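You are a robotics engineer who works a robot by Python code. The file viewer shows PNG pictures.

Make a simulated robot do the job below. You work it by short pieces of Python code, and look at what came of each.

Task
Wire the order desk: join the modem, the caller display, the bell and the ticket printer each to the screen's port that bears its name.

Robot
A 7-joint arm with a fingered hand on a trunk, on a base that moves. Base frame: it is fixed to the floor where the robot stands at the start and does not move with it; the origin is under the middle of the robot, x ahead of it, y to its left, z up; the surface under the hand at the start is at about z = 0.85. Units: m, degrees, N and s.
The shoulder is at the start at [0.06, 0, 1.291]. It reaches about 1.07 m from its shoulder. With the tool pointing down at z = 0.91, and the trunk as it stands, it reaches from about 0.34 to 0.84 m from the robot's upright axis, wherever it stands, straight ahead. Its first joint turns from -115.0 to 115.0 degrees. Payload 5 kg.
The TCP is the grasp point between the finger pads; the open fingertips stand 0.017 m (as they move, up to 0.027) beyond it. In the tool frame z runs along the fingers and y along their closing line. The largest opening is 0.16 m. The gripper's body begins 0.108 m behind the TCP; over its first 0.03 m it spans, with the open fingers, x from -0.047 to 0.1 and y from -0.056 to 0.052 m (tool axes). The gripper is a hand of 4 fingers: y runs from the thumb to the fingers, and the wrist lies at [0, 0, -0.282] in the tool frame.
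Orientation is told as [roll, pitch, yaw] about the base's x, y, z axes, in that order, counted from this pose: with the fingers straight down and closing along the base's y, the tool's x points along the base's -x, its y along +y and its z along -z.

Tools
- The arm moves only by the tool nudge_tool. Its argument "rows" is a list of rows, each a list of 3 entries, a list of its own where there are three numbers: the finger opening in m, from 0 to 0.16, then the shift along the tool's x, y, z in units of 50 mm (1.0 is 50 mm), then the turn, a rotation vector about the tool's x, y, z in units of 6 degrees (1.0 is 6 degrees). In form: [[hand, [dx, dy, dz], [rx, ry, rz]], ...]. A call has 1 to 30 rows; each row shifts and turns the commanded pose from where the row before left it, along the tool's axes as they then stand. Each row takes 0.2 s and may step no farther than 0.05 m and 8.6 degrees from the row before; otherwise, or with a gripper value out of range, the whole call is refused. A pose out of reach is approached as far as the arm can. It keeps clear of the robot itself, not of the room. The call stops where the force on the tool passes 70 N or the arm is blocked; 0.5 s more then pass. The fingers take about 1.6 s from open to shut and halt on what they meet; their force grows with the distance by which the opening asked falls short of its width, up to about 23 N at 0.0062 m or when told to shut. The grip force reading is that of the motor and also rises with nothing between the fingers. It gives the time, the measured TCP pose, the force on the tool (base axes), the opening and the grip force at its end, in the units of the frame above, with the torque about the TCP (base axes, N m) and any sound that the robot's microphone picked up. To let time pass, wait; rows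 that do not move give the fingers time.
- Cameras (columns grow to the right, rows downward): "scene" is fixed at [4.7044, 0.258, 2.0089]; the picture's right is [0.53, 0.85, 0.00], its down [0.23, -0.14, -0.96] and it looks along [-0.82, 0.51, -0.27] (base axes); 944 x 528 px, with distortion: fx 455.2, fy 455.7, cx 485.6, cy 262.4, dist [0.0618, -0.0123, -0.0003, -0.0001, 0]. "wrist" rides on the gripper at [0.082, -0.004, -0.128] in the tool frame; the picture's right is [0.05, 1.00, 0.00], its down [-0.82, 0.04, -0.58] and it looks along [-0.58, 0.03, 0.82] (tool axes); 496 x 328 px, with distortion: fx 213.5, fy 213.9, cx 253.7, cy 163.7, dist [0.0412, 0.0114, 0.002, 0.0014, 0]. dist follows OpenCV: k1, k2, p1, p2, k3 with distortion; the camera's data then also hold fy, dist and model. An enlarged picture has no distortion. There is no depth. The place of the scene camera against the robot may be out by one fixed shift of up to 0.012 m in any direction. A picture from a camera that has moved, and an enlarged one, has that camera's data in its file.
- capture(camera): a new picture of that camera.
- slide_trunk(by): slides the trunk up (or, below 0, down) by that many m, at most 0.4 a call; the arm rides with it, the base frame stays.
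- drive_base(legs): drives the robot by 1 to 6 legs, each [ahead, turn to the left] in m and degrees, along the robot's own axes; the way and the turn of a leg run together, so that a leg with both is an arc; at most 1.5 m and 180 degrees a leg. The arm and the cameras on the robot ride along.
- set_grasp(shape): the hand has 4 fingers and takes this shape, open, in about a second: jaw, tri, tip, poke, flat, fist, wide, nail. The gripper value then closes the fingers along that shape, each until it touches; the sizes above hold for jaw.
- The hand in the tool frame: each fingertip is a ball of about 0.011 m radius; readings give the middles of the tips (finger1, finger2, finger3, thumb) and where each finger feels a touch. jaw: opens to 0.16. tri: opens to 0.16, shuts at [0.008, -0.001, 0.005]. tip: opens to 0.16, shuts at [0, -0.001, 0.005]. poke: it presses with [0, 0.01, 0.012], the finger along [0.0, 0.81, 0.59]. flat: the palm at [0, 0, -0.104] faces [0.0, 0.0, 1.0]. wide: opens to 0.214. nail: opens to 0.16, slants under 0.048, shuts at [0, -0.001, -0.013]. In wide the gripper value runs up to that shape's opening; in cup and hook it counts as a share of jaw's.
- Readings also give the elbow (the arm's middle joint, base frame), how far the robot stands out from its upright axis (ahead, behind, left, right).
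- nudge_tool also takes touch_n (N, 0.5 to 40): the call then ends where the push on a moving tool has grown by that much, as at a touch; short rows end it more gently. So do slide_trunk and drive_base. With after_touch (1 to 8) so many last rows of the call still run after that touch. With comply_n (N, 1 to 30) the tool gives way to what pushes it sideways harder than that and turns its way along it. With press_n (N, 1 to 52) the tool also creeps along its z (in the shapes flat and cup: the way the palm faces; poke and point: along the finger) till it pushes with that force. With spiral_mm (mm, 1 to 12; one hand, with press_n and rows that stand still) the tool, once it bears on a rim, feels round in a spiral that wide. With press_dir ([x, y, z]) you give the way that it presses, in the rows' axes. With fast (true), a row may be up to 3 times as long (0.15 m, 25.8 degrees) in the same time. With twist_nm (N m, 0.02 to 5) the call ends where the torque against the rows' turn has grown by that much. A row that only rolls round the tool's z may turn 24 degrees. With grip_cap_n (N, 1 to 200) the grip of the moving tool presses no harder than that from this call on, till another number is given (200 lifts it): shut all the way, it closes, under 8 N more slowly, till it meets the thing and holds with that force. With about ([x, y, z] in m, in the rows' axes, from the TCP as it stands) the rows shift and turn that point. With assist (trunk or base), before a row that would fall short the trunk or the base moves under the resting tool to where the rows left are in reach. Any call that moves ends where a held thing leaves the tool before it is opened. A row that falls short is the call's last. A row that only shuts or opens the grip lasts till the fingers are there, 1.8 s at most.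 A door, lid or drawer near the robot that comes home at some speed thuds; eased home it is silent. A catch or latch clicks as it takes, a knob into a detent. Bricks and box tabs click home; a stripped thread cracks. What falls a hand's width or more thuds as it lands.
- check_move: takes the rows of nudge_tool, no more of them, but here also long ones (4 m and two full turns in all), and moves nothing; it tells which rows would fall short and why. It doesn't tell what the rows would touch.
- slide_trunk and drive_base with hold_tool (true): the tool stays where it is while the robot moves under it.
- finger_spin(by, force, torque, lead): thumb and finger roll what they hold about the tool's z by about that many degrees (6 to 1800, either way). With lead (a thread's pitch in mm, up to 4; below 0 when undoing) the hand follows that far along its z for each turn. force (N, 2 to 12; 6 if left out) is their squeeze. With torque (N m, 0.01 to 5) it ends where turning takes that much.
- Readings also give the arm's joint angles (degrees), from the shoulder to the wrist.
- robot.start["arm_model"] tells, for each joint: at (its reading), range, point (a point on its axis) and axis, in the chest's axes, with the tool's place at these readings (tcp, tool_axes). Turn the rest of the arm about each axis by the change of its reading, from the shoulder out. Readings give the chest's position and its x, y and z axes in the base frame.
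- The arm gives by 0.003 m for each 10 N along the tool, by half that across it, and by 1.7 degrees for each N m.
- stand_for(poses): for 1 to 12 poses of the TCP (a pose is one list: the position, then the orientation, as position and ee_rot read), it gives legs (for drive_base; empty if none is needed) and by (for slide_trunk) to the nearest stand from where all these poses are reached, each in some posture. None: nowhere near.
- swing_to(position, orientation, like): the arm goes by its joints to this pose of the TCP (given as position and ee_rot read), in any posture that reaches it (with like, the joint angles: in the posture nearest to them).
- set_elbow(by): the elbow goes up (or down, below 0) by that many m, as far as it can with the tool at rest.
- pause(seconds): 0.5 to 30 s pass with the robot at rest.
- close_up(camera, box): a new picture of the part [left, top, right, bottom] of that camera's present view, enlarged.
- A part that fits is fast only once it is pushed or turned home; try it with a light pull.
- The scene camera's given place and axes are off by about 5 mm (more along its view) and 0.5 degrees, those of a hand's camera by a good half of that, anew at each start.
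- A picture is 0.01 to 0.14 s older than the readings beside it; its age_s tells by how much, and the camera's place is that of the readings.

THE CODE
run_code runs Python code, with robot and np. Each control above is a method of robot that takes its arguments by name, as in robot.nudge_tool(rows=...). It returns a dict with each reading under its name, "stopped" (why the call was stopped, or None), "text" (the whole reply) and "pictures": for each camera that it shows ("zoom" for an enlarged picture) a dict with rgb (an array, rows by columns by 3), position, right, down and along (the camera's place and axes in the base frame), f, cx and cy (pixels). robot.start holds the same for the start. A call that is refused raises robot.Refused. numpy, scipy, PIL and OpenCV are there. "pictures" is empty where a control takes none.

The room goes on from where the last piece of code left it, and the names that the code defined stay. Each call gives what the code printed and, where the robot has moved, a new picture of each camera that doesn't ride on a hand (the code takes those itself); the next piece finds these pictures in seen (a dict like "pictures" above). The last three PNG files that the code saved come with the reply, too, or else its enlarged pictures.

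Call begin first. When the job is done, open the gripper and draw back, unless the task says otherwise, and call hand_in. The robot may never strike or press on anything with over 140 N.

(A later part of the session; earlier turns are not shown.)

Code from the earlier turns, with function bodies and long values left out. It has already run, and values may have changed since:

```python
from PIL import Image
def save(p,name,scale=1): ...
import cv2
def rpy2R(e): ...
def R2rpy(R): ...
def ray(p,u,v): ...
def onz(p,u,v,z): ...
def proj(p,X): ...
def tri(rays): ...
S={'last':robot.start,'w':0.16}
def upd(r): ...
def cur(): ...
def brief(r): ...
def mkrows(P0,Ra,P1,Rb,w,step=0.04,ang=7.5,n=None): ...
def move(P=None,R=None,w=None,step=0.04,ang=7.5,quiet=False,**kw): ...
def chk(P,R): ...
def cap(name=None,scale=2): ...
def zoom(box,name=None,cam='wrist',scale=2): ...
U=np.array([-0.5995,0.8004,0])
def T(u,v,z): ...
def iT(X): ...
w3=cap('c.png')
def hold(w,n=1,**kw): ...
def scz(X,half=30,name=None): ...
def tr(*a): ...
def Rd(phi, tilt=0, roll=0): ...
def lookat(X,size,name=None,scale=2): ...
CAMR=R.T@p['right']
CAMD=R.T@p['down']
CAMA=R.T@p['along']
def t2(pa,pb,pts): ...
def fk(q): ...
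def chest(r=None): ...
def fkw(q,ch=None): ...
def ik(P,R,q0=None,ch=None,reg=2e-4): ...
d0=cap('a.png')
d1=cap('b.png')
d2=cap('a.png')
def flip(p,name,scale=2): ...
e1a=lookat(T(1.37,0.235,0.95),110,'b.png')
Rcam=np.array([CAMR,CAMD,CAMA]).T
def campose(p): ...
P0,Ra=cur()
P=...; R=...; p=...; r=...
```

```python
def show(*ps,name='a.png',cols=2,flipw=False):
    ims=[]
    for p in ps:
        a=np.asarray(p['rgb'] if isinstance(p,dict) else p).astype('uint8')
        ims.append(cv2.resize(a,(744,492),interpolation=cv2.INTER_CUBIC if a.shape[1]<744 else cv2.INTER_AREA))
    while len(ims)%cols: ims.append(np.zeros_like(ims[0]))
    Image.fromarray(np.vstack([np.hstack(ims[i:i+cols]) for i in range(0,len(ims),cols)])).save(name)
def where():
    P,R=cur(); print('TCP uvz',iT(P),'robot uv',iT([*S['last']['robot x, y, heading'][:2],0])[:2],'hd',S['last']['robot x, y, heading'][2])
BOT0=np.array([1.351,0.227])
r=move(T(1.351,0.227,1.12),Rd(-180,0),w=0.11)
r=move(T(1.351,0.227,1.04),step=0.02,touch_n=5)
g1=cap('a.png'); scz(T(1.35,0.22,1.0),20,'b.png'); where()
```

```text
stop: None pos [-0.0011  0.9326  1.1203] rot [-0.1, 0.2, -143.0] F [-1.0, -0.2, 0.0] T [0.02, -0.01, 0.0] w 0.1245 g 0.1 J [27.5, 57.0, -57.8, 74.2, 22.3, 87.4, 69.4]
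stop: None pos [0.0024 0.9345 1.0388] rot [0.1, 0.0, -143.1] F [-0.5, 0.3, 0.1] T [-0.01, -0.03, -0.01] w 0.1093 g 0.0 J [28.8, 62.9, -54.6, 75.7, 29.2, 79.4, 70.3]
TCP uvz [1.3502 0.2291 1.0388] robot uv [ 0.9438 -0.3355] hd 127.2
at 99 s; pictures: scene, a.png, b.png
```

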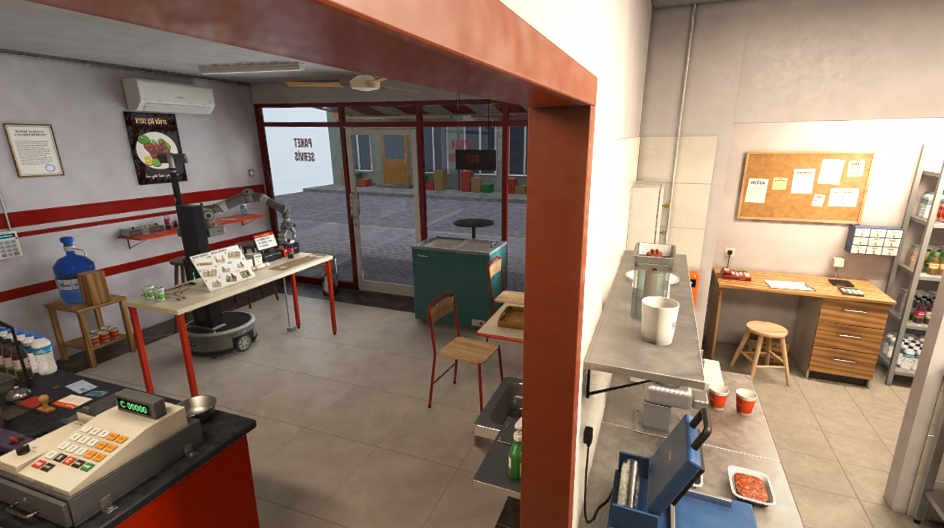

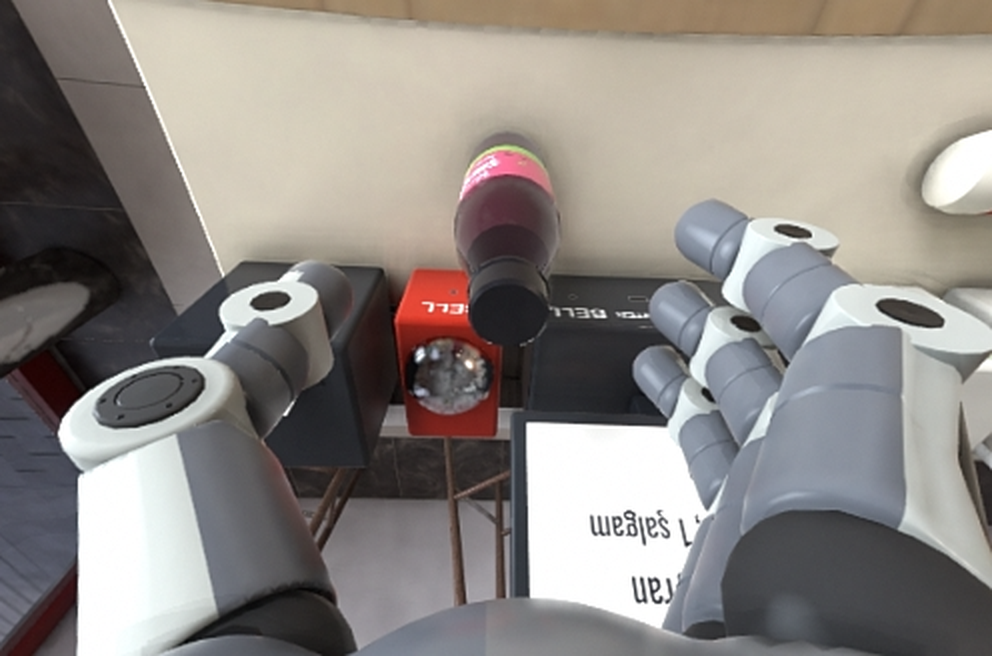

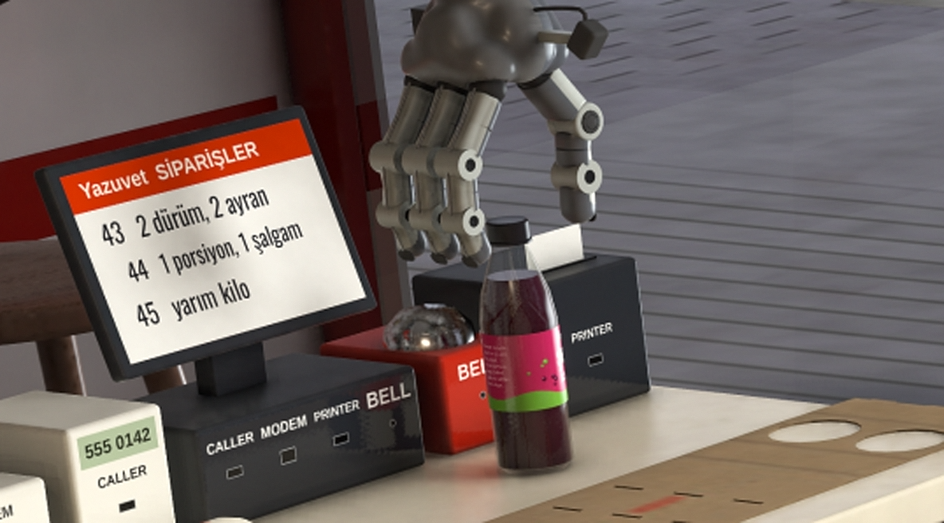

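```python
print(tr((e1a,586/2,486/2),(g1,507/2,311/2)), iT(onz(g1,507/2,311/2,1.033)), iT(onz(g1,506/2,131/2,0.85)))
r=move(T(1.349,0.225,0.958),step=0.02,touch_n=5)
r=hold(0.07,2)
r=hold(0.0,3,grip_cap_n=14); print(r['text'])
g2=cap('a.png')
BOTG=cur()
r=move(cur()[0]+[0,0,0.03],step=0.01)
r=upd(robot.pause(seconds=0.5)); brief(r)
scz(T(1.35,0.22,0.98),20,'b.png'); where()
```

```text
(array([1.3497, 0.2171, 1.023 ]), array([0.0005, 0.0005])) [1.3505 0.2238 1.033 ] [1.3524 0.2505 0.85  ]
stop: None pos [-0.0017  0.933   0.9593] rot [0.1, 0.0, -143.1] F [-0.4, 0.0, 0.0] T [0.01, 0.03, 0.03] w 0.1093 g 0.0 J [29.4, 69.2, -52.0, 76.2, 36.6, 72.6, 70.7]
t: 106.2
position: [-0.0014, 0.9328, 0.9595]
ee_rot: [0.1, 0.1, -143.1]
contact_force: [1.3, -1.8, 0.5]
mean force: [0.04, -0.18, 0.18]
ft_torque: [0.0, -0.03, -0.02]
width: 0.0418
gripper_force: 0.1
shape: jaw
fingertips: [[0.0299, 0.0237, 0.0065], [0.0002, 0.037, 0.0062], [-0.0299, 0.0211, 0.007], [0.0002, -0.037, 0.0042]]
touch: [[0.0235, 0.0174, 0.0069], [0.0011, 0.0274, 0.0069], -, [0.0003, -0.0262, 0.004]]
joint angles: [29.4, 69.2, -52.0, 76.2, 36.5, 72.6, 70.7]
elbow: [-0.2629, 0.6894, 1.4092]
joints allow a turn about the tool's z of: [120.0, -290.0]
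trunk travel left (down, up): [-0.903, 0.087]
robot x, y, heading: [-0.2059, 0.2708, 127.2]
stands out: [0.489, 0.302, 0.345, 0.672]
chest position: [-0.2068, 0.271, 1.2938]
chest axes: [[-0.6089, 0.7933, 0.0], [-0.7933, -0.6089, 0.0001], [0.0001, 0.0001, 1.0]]
stop: None pos [-0.0021  0.9328  0.9887] rot [0.1, 0.1, -143.1] F [0.3, -0.6, -1.0] T [0.02, -0.03, -0.06] w 0.0325 g 13.5 J [28.9, 66.7, -53.1, 76.6, 34.1, 74.9, 70.5]
stop: None pos [-0.0022  0.9329  0.9891] rot [0.1, 0.1, -143.1] F [-0.9, 0.5, 0.9] T [0.01, -0.01, -0.03] w 0.0288 g 13.4 J [28.9, 66.7, -53.1, 76.6, 34.0, 74.9, 70.6]
TCP uvz [1.3517 0.2245 0.9891] robot uv [ 0.9439 -0.3356] hd 127.2
at 108 s; pictures: scene, a.png, b.png
```

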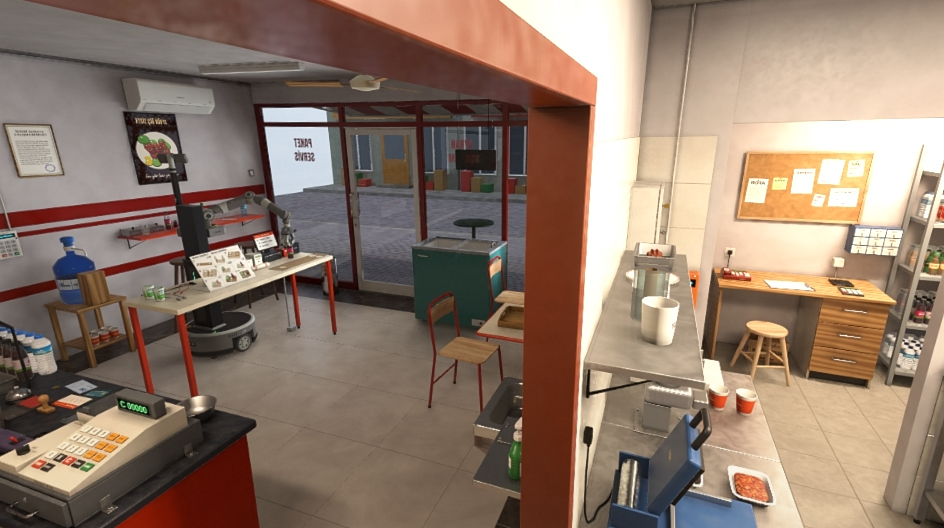

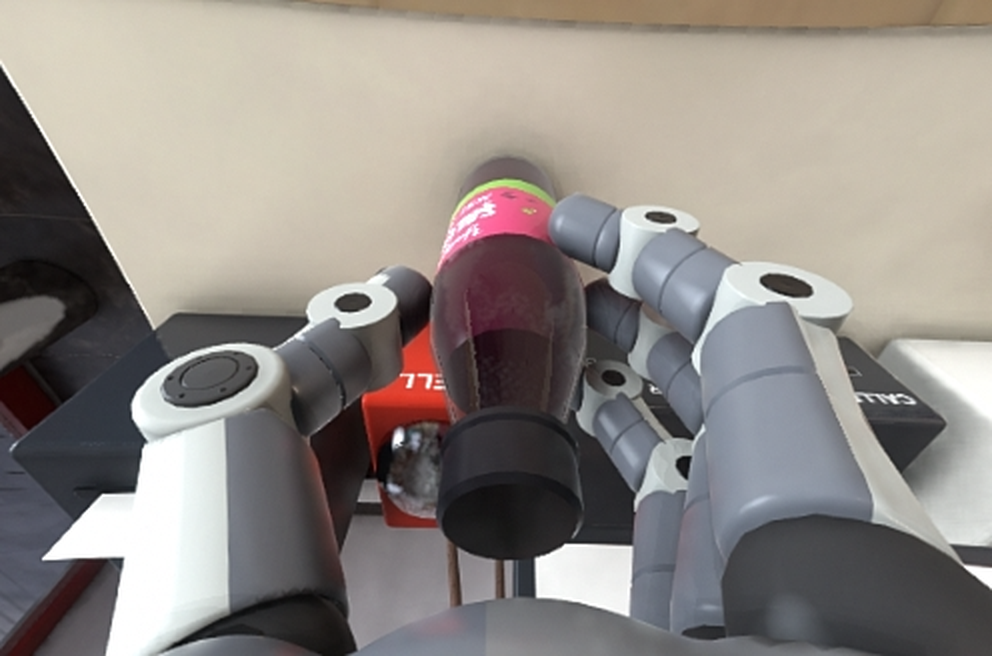

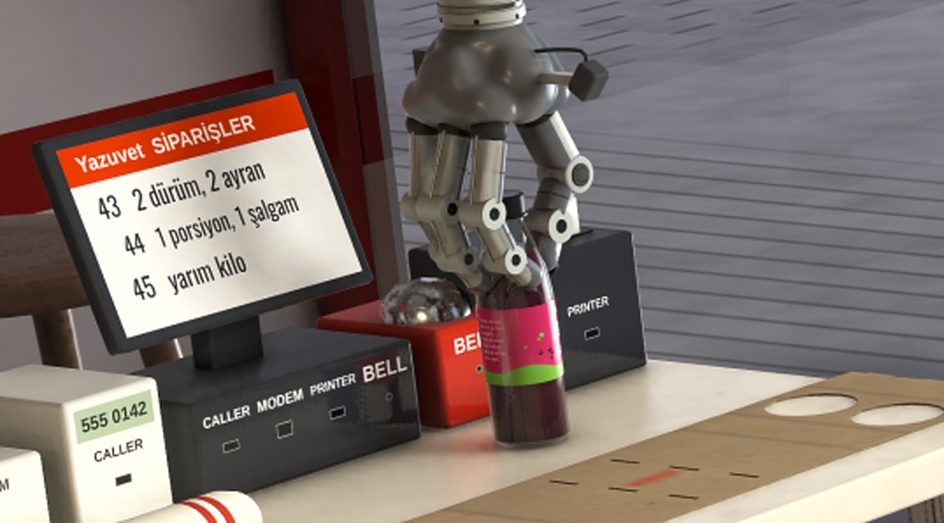

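```python
print(S['last']['fingertips'],S['last'].get('touch'))
r=hold(0.075,4); brief(r)
r=move(T(1.3505,0.2245,0.953),step=0.02,touch_n=5)
r=hold(0.0,1,grip_cap_n=20); brief(r)
for i in range(4):
    r=hold(0.0,4); print(r['width'],r['gripper_force'],r['fingertips'],r.get('touch'))
g2=cap('a.png')
scz(T(1.35,0.22,0.98),20,'b.png'); where()
```

```text
[[0.0296, 0.018, 0.0044], [0.0003, 0.0345, 0.0062], [-0.0304, 0.0063, 0.0045], [-0.0006, -0.0295, 0.0036]] [[0.0228, 0.0134, 0.0129], [0.001, 0.0259, 0.0085], None, [-0.0001, -0.0184, 0.006]]
stop: None pos [-0.0021  0.9326  0.989 ] rot [0.1, 0.0, -143.1] F [0.4, 0.1, 0.2] T [-0.01, -0.07, 0.01] w 0.0742 g 0.1 J [28.9, 66.7, -53.1, 76.6, 34.0, 74.9, 70.5]
stop: None pos [-0.0008  0.9337  0.9532] rot [0.1, 0.1, -143.1] F [-1.4, -0.1, -0.3] T [-0.01, 0.04, -0.01] w 0.0743 g 0.1 J [29.8, 69.7, -51.5, 75.9, 36.8, 71.9, 70.9]
stop: None pos [-0.0007  0.9337  0.9533] rot [0.1, 0.1, -143.1] F [0.1, -0.1, 0.9] T [0.04, -0.01, -0.01] w 0.0442 g 0.0 J [29.8, 69.6, -51.5, 75.9, 36.8, 71.9, 70.9]
0.0387 14.4 [[0.0304, 0.0215, 0.006], [-0.0007, 0.036, 0.0062], [-0.0298, 0.0171, 0.0058], [-0.0012, -0.0351, 0.0035]] [[0.0248, 0.015, 0.0061], [0.0007, 0.0281, 0.0066], [-0.0232, 0.0116, 0.0066], [-0.0009, -0.0262, 0.0039]]
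0.0386 13.8 [[0.0304, 0.0215, 0.006], [-0.0007, 0.036, 0.0062], [-0.0298, 0.0171, 0.0058], [-0.0012, -0.0351, 0.0035]] [[0.0239, 0.0154, 0.0061], [0.0008, 0.0285, 0.0064], [-0.0231, 0.0117, 0.0058], [-0.001, -0.0261, 0.0045]]
0.0386 13.9 [[0.0304, 0.0215, 0.006], [-0.0007, 0.036, 0.0062], [-0.0298, 0.0171, 0.0058], [-0.0012, -0.0351, 0.0035]] [[0.0235, 0.0155, 0.0064], [0.0009, 0.0279, 0.0057], [-0.023, 0.0121, 0.0061], [-0.0011, -0.0261, 0.0042]]
0.0386 14.3 [[0.0304, 0.0215, 0.006], [-0.0007, 0.036, 0.0062], [-0.0298, 0.0171, 0.0058], [-0.0012, -0.0351, 0.0035]] [[0.024, 0.0152, 0.0059], [0.0007, 0.0279, 0.0055], [-0.0235, 0.0117, 0.0062], [-0.0013, -0.0255, 0.0036]]
TCP uvz [1.3513 0.2262 0.9529] robot uv [ 0.9438 -0.3355] hd 127.2
at 117 s; pictures: scene, a.png, b.png
```

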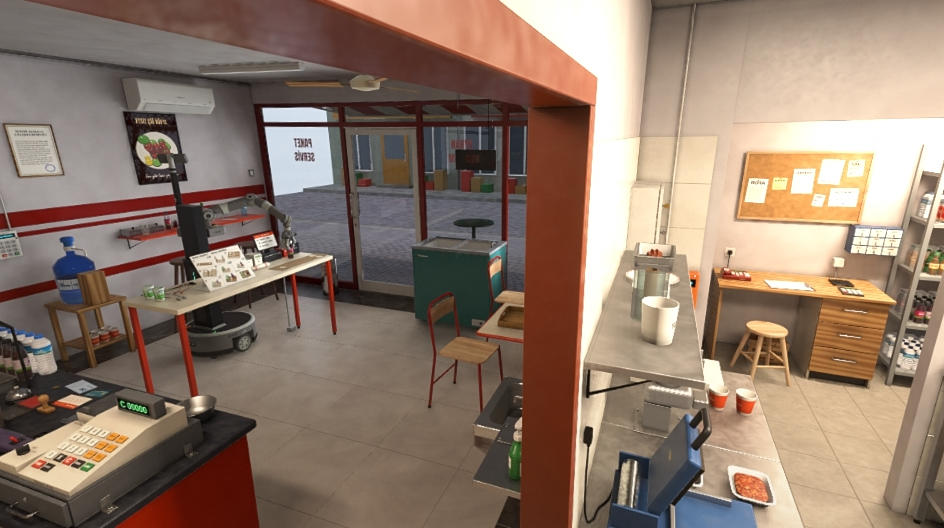

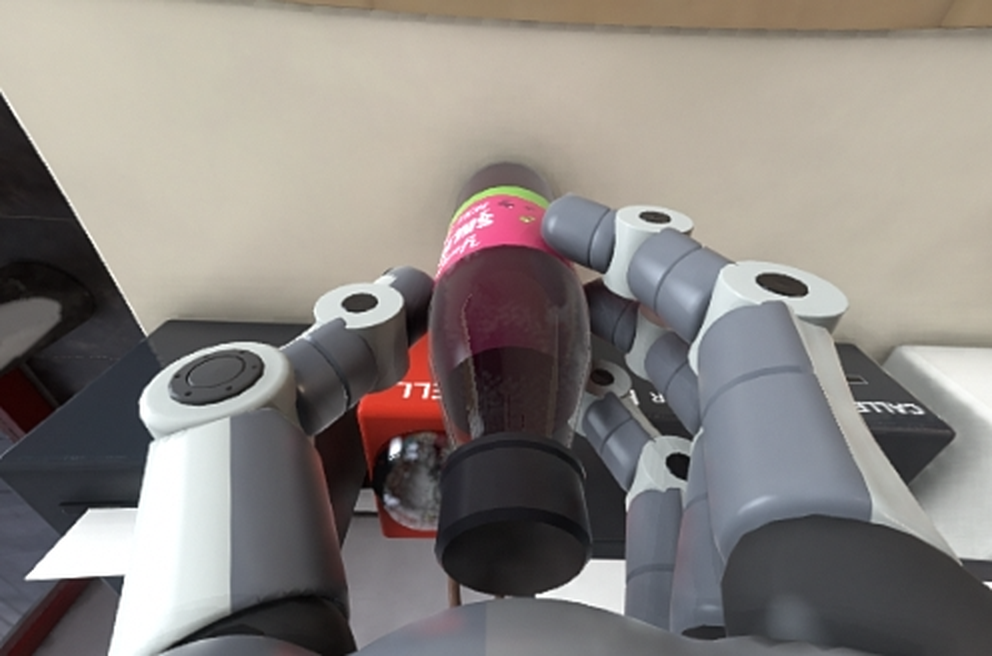

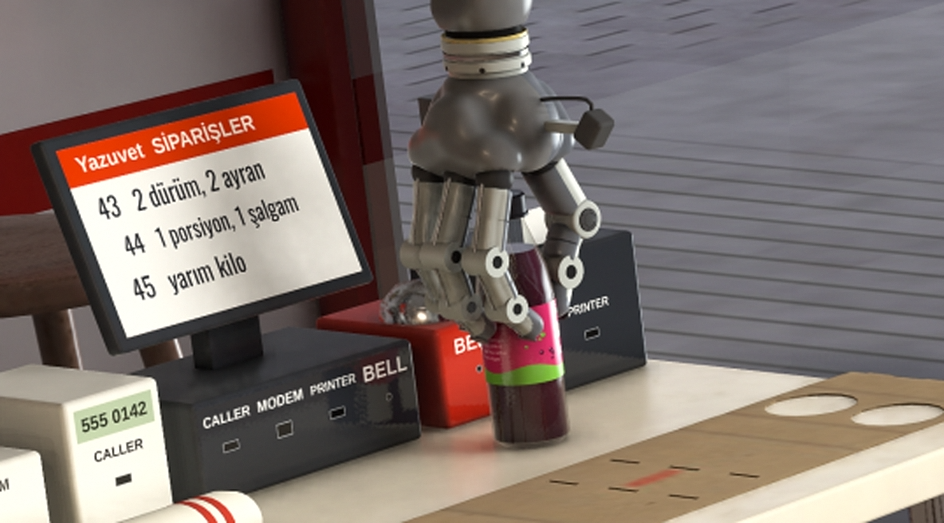

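```python
def grip(cap_n=200,maxit=8):
    r=hold(0.0,1,grip_cap_n=cap_n); g0=-1
    for i in range(maxit):
        r=hold(0.0,3); g=r['gripper_force']
        if g>2 and abs(g-g0)<1.5: break
        g0=g
    print('grip',r['width'],r['gripper_force'],r['fingertips'],r.get('touch'))
    return r
BOTG=cur()
r=move(cur()[0]+[0,0,0.03],step=0.006)
r=upd(robot.pause(seconds=1)); print(r['text'][:330])
g3=cap('a.png');scz(T(1.35,0.22,0.98),20,'b.png')
```

```text
stop: None pos [-0.0011  0.9331  0.9824] rot [0.1, 0.0, -143.1] F [-0.4, 0.6, -3.4] T [-0.01, 0.02, -0.02] w 0.0377 g 20.2 J [29.2, 67.0, -52.6, 76.5, 34.3, 74.3, 70.6]
t: 119.9
position: [-0.0013, 0.9332, 0.9824]
ee_rot: [0.1, 0.0, -143.1]
contact_force: [-0.3, 0.2, -3.8]
mean force: [-0.06, 0.12, -3.38]
ft_torque: [0.0, 0.02, -0.01]
width: 0.0377
gripper_force: 20.1
shape: jaw
fingertips: [[0.0298, 0.0212, 0.0069], [-0.0007, 0.036, 0.0062], [-0.03, 0.0163, 0.0058], [-0.0012, -0.0351, 0.0035]]
at 120 s; pictures: scene, a.png, b.png
```

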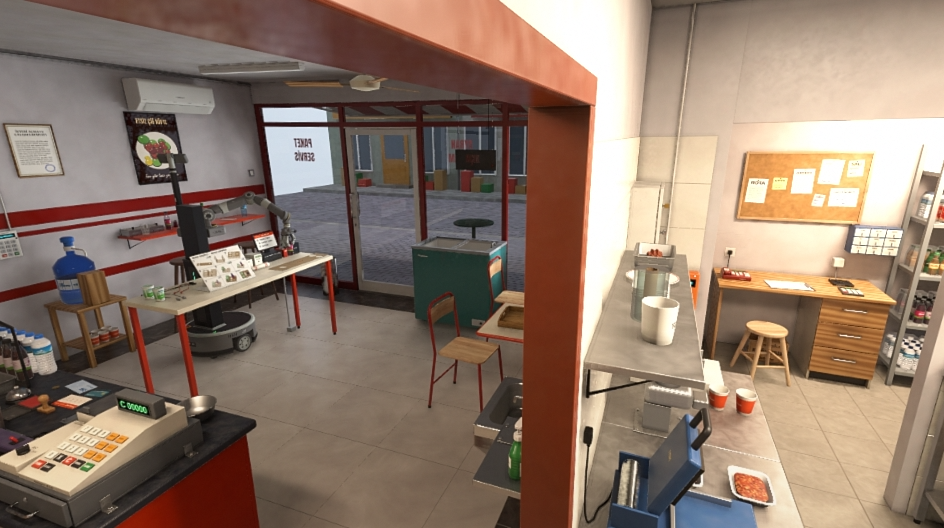

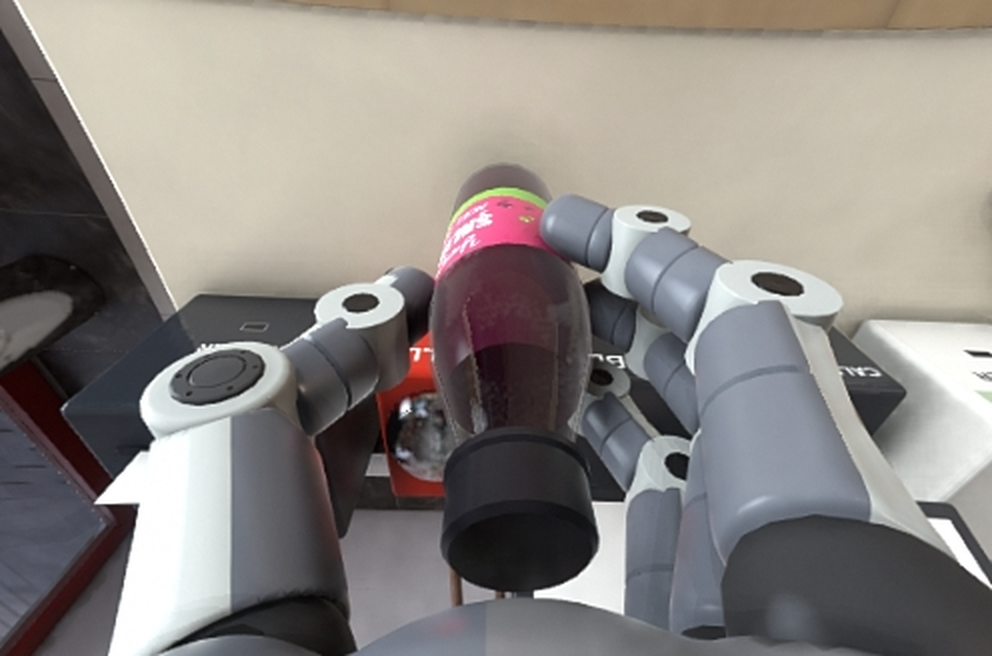

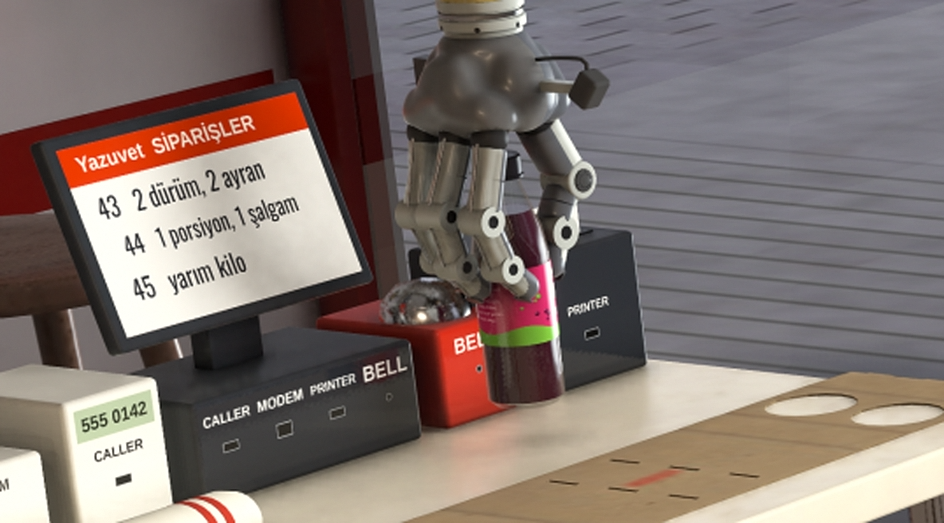

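```python
HD=np.degrees(np.arctan2(U[1],U[0]))
def basepose():
    x,y,h=S['last']['robot x, y, heading']; return iT([x,y,0])[:2],h
def goto(u,v,**kw):
    (u0,v0),h=basepose(); d=np.array([u-u0,v-v0]); L=np.linalg.norm(d); s=1 if d[0]>=0 else -1
    hd=HD-np.degrees(np.arctan2(s*d[1],s*d[0]))
    legs=[]
    if abs(hd-h)>1.0: legs.append([0,float(hd-h)]); h=hd
    legs.append([float(s*L),0])
    if abs(HD-h)>1.0: legs.append([0,float(HD-h)])
    r=upd(robot.drive_base(legs=legs,**kw)); print('legs',np.round(legs,3).tolist(),r['stopped']); where(); return r
r=move(T(1.35,0.25,1.08),step=0.02)
r=move(T(1.12,0.30,1.27),step=0.025)
r=goto(0.55,-0.265); brief(r)
cap('a.png')
print(ik(T(0.62,0.465,0.953),Rd(-180,0)))
print(ik(T(0.62,0.465,1.2),Rd(-180,0)))
```

```text
stop: None pos [0.0206 0.9473 1.0806] rot [0.1, 0.0, -143.1] F [-0.3, 1.2, -4.5] T [0.01, -0.04, -0.02] w 0.0372 g 19.7 J [31.6, 61.5, -55.3, 70.0, 24.5, 85.6, 69.9]
stop: None pos [0.1975 0.7926 1.2718] rot [0.0, 0.0, -143.0] F [-0.5, -0.6, -3.6] T [-0.02, 0.01, 0.01] w 0.0376 g 20.2 J [49.6, 46.1, -59.1, 66.5, 5.6, 104.3, 46.2]
legs [[0.0, 9.778], [-0.4, 0.0], [0.0, -10.145]] None
TCP uvz [0.7211 0.3728 1.2707] robot uv [ 0.5464 -0.2674] hd 127.2
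stop: None pos [0.4945 0.5171 1.2707] rot [-0.1, 0.0, -143.4] F [0.2, 0.8, -3.6] T [-0.01, -0.03, -0.02] w 0.0374 g 20.2 J [49.5, 46.1, -59.1, 66.6, 5.5, 104.2, 46.2]
(array([ 69.6597,  75.5102, -47.4273,  54.4781,  28.1361,  79.4158,  47.5474]), np.float64(3.5288741445098444e-06), np.float64(0.0003779509953779336))
(array([ 71.0554,  60.7536, -53.2862,  44.7675,   9.9599, 107.8177,  40.4424]), np.float64(7.770326701785327e-06), np.float64(0.0014476254223063662))
at 128 s; pictures: scene, a.png
```

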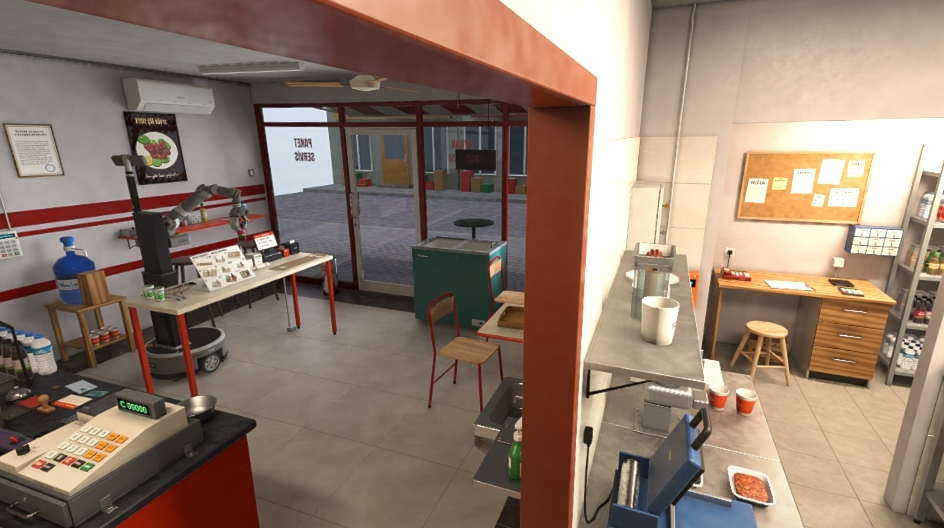

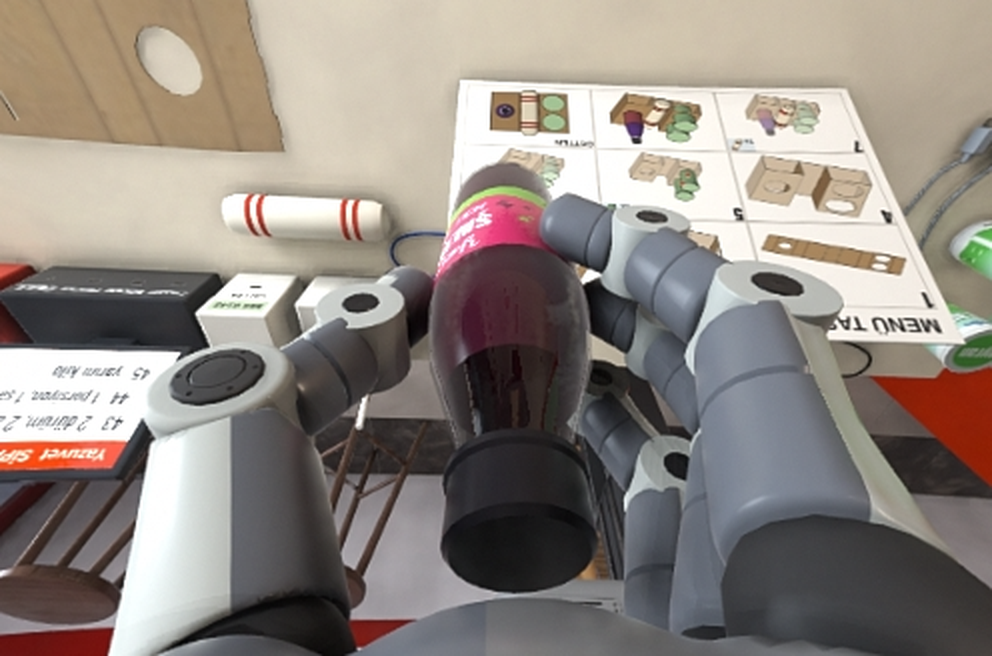

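```python
print(iT(onz(cap(),461/2,79/2,0.85)))
r=move(T(0.60,0.46,1.24),step=0.025)
r=move(T(0.60,0.46,0.975),step=0.02,touch_n=6)
r=move(T(0.60,0.46,0.945),step=0.003,touch_n=3.5)
r=upd(robot.pause(seconds=0.6)); print(r['mean force']); where()
cap('a.png');scz(T(0.6,0.46,0.95),20,'b.png')
```

```text
[0.7748 0.4012 0.85  ]
stop: None pos [0.6368 0.4722 1.24  ] rot [0.0, 0.0, -143.4] F [0.6, -0.8, -3.4] T [-0.04, 0.03, 0.01] w 0.0374 g 19.6 J [73.8, 58.7, -52.8, 41.4, 5.6, 113.4, 37.7]
stop: None pos [0.6365 0.4709 0.9751] rot [0.0, 0.0, -143.4] F [-0.5, 0.0, -3.1] T [0.04, -0.02, 0.02] w 0.0367 g 19.6 J [70.3, 72.9, -47.8, 56.8, 26.9, 80.3, 45.5]
stop: stopped in row 11: the force on the tool changed by as much as was asked; the commanded pose now lies on the row's line, as far along as the tool got pos [0.6358 0.4727 0.9524] rot [0.0, 0.0, -143.4] F [-0.7, 0.3, -1.7] T [0.03, -0.01, 0.02] w 0.0364 g 20.6 J [70.6, 74.7, -47.0, 56.1, 28.1, 78.4, 46.3]
[-0.43, 0.29, -1.86]
TCP uvz [0.6008 0.4593 0.9525] robot uv [ 0.5463 -0.2674] hd 127.2
at 145 s; pictures: scene, a.png, b.png
```

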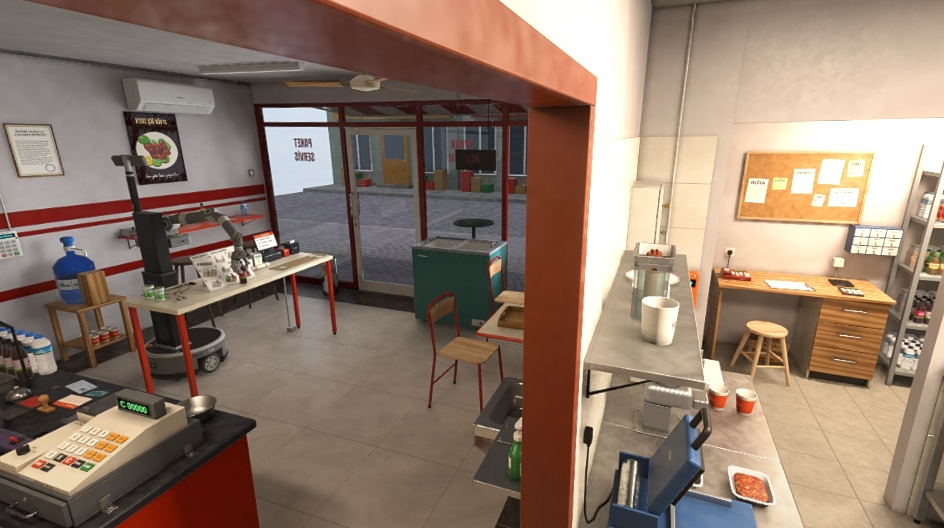

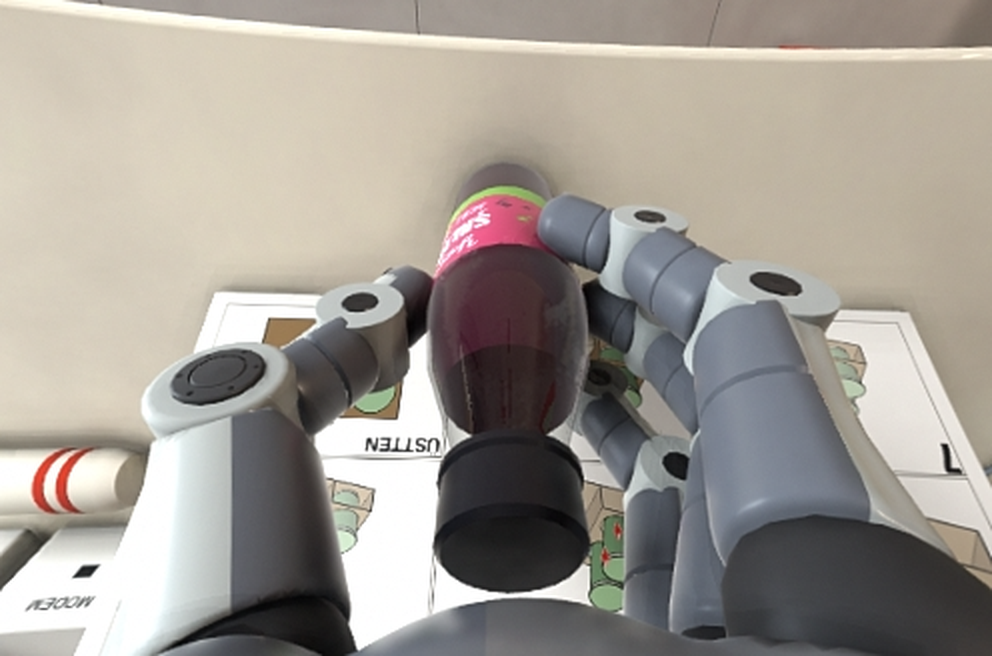

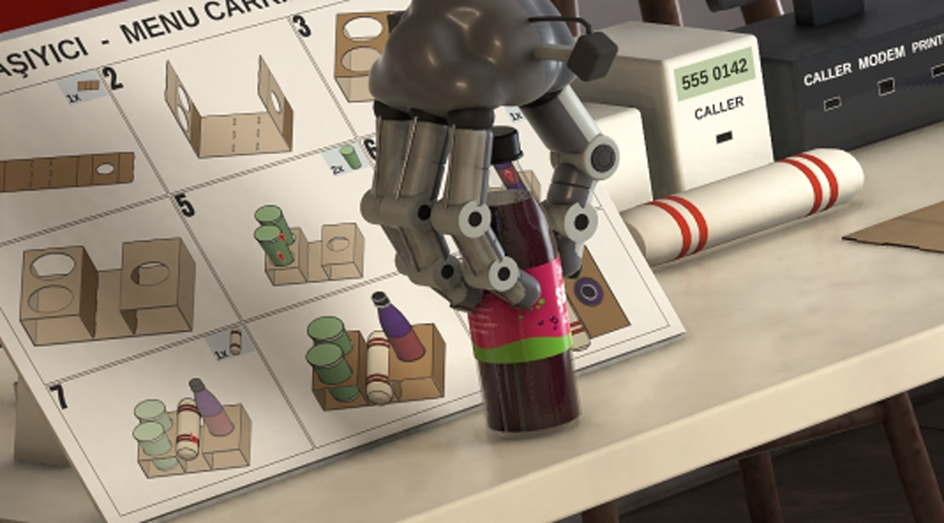

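```python
r=move(cur()[0]-[0,0,0.001]); r=upd(robot.pause(seconds=0.5)); print(r['mean force'])
BOTP=cur()
r=hold(0.06,3); r=hold(0.09,4); brief(r)
r=move(cur()[0]+[0,0,0.12],step=0.015)
cap('a.png')
r=move(T(0.60,0.44,1.22))
r=move(T(0.85,0.33,1.22))
r=goto(0.85,-0.268,hold_tool=True)
r=move(T(0.96,0.27,1.12),Rd(-180,-5),w=0.16)
h1=cap('b.png')
```

```text
stop: None pos [0.6366 0.4733 0.9532] rot [-0.1, 0.1, -143.4] F [-0.3, 0.8, 0.5] T [0.03, 0.04, -0.05] w 0.0364 g 19.8 J [70.8, 74.9, -47.0, 55.8, 28.1, 78.5, 46.3]
[-0.82, 0.72, -0.23]
stop: None pos [0.6359 0.4739 0.9517] rot [0.0, 0.0, -143.4] F [-0.5, -0.1, -0.1] T [0.01, 0.01, -0.01] w 0.0897 g 0.1 J [70.7, 74.9, -47.0, 56.0, 28.2, 78.3, 46.4]
stop: None pos [0.6372 0.4748 1.0705] rot [0.0, 0.1, -143.4] F [-0.7, 0.4, -0.9] T [-0.01, 0.03, 0.0] w 0.0897 g 0.2 J [69.9, 65.8, -49.6, 55.7, 19.6, 89.2, 43.9]
stop: None pos [0.6183 0.458  1.2228] rot [0.1, 0.2, -143.4] F [0.7, -0.4, -0.5] T [-0.02, 0.0, -0.03] w 0.0897 g 0.0 J [68.8, 54.4, -52.3, 54.1, 7.3, 104.2, 39.2]
stop: None pos [0.3856 0.5936 1.221 ] rot [0.2, 0.2, -143.5] F [0.2, -0.3, 0.1] T [0.0, 0.0, -0.01] w 0.0898 g 0.1 J [36.1, 47.5, -58.2, 72.8, 10.3, 95.8, 60.1]
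legs [[0.304, 0.0]] None
TCP uvz [0.855  0.3318 1.2203] robot uv [ 0.857  -0.2647] hd 127.2
stop: None pos [0.2709 0.6464 1.1181] rot [-0.1, 5.1, -143.3] F [0.0, 0.0, 0.3] T [-0.01, -0.03, 0.0] w 0.1583 g 0.1 J [40.2, 38.6, -59.7, 107.6, 25.9, 62.1, 44.8]
at 163 s; pictures: scene, a.png, b.png
```

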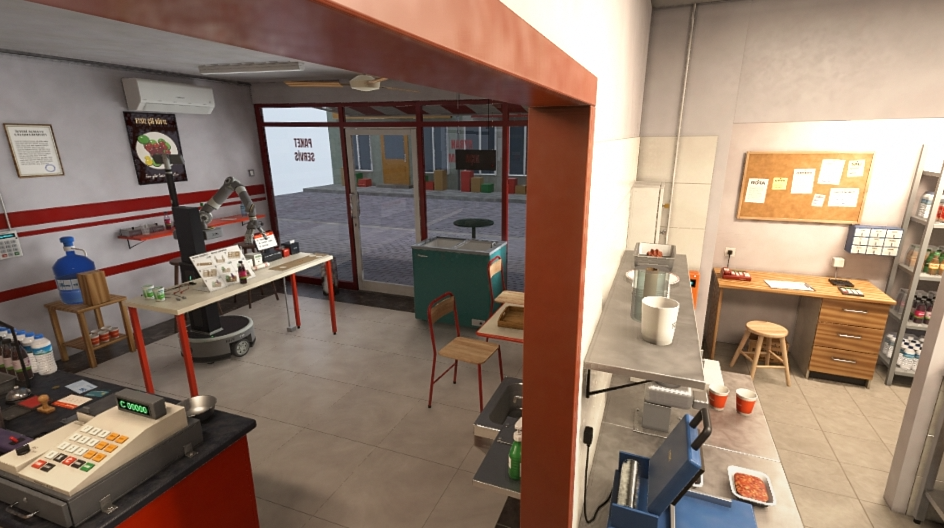

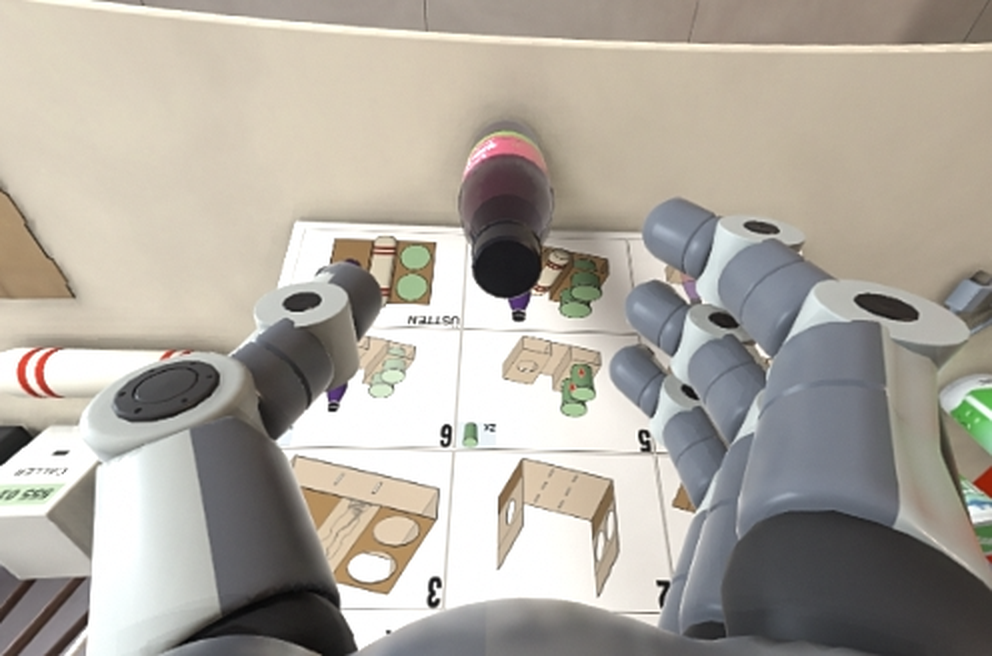

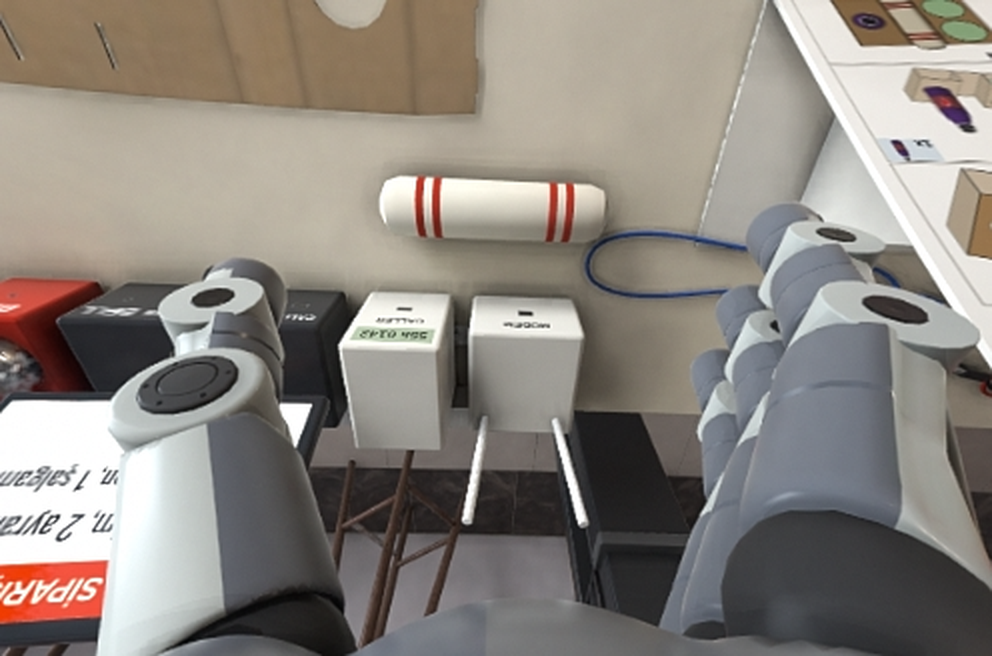

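```python
a=iT(onz(h1,380/2,203/2,0.873)); b=iT(onz(h1,607/2,213/2,0.873)); print(a,b, iT(onz(h1,495/2,179/2,0.873)),iT(onz(h1,495/2,240/2,0.873)))
ROLL0=(a+b)/2
print('card',iT(onz(h1,476/2,113/2,0.85)),'ant',tr((h1,468/2,521/2),(d0,603/2,438/2)),tr((h1,584/2,524/2),(d0,688/2,441/2)))
def arm_uvz():
    _,_,pts=fkw(S['last']['joint angles']); print('elbow',iT(pts[3]),'wrist',iT(pts[5]))
r=move(T(ROLL0[0],ROLL0[1],1.10),Rd(-225,0),w=0.075)
r=move(T(ROLL0[0],ROLL0[1],1.02),Rd(-270,0)); arm_uvz()
r=move(T(ROLL0[0],ROLL0[1],0.935),step=0.02,touch_n=5); arm_uvz()
cap('a.png');scz(T(0.96,0.24,0.95),20,'b.png')
```

```text
[1.0679 0.2405 0.873 ] [0.8682 0.2413 0.873 ] [0.9683 0.2656 0.873 ] [0.9665 0.2122 0.873 ]
card [0.9863 0.3129 0.85  ] ant (array([0.9787, 0.0373, 1.0333]), array([0.0013, 0.0013])) (array([0.8884, 0.043 , 1.0368]), array([0.0014, 0.0014]))
stop: None pos [0.2387 0.6344 1.1016] rot [0.2, 0.1, 171.7] F [-0.4, 0.8, -0.3] T [0.0, 0.01, -0.01] w 0.0779 g 0.1 J [33.2, 47.7, -69.7, 109.1, 30.7, 73.5, 80.5]
stop: None pos [0.2401 0.6369 1.0188] rot [-0.1, -0.1, 127.2] F [0.3, -0.1, -0.3] T [0.0, 0.0, -0.01] w 0.0748 g 0.1 J [33.2, 63.5, -71.4, 110.4, 48.1, 76.7, 113.9]
elbow [ 1.1916 -0.0455  1.456 ] wrist [0.9665 0.2404 1.3022]
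stop: None pos [0.2418 0.6354 0.9363] rot [-0.1, -0.3, 127.1] F [0.2, 0.2, 0.4] T [0.01, 0.0, 0.0] w 0.0748 g 0.0 J [36.5, 70.8, -64.5, 109.3, 58.9, 71.3, 111.9]
elbow [ 1.1949 -0.0204  1.4058] wrist [0.9644 0.2407 1.2192]
at 170 s; pictures: scene, a.png, b.png
```

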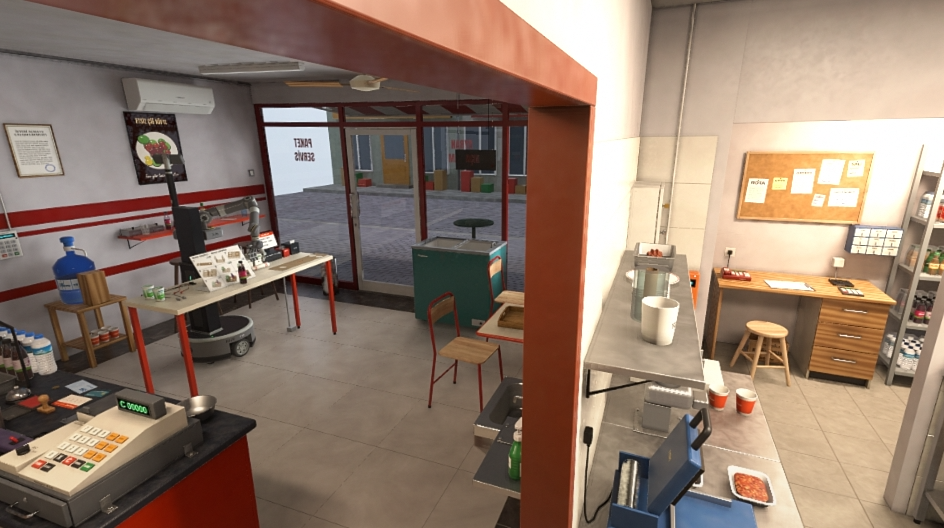

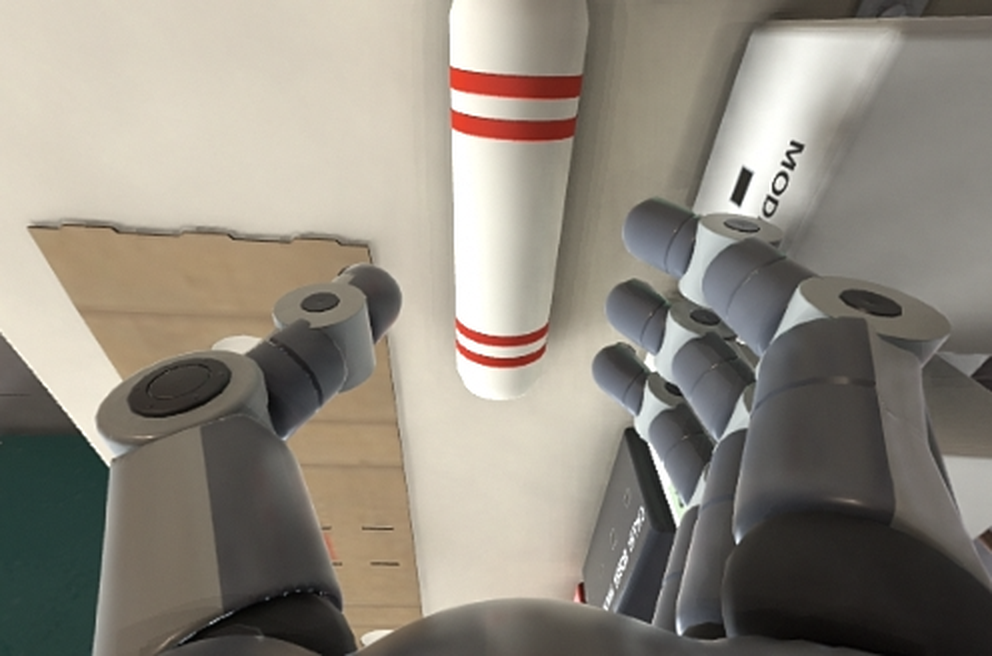

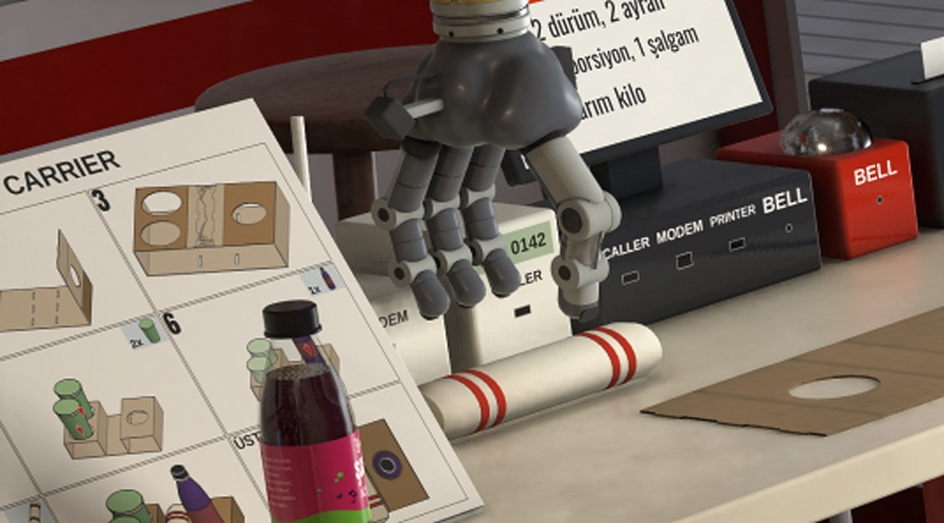

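```python
r=move(T(ROLL0[0],ROLL0[1],0.876),step=0.01,touch_n=4)
r=grip(7); ROLLG=cur(); where()
r=move(cur()[0]+[0,0,0.025],step=0.005)
r=upd(robot.pause(seconds=1)); print(r['mean force'],r['width'],r['gripper_force'],r['ft_torque'])
cap('a.png');scz(T(0.96,0.24,0.95),20,'b.png')
```

```text
stop: None pos [0.2395 0.6361 0.8759] rot [-0.1, -0.3, 127.1] F [-0.1, 0.1, -0.3] T [-0.02, 0.05, -0.03] w 0.0748 g 0.0 J [38.4, 76.4, -59.9, 107.2, 66.3, 67.8, 111.1]
grip 0.0479 6.9 [[0.0296, 0.034, 0.0054], [0.0, 0.0345, 0.0054], [-0.0303, 0.0335, 0.0057], [0.0005, -0.0365, 0.0036]] [[0.03, 0.0252, 0.0055], [0.0001, 0.0258, 0.0052], [-0.0299, 0.0247, 0.0049], [-0.0001, -0.0248, 0.0046]]
TCP uvz [0.969  0.24   0.8758] robot uv [ 0.857  -0.2647] hd 127.2
stop: None pos [0.2386 0.635  0.9011] rot [-0.2, -0.3, 127.1] F [0.3, -0.3, -1.1] T [0.03, -0.01, 0.01] w 0.0479 g 7.0 J [37.1, 74.9, -62.2, 108.4, 64.2, 69.9, 110.8]
[0.2, -0.11, -1.95] 0.0479 7.2 [0.0, 0.03, 0.0]
at 178 s; pictures: scene, a.png, b.png
```

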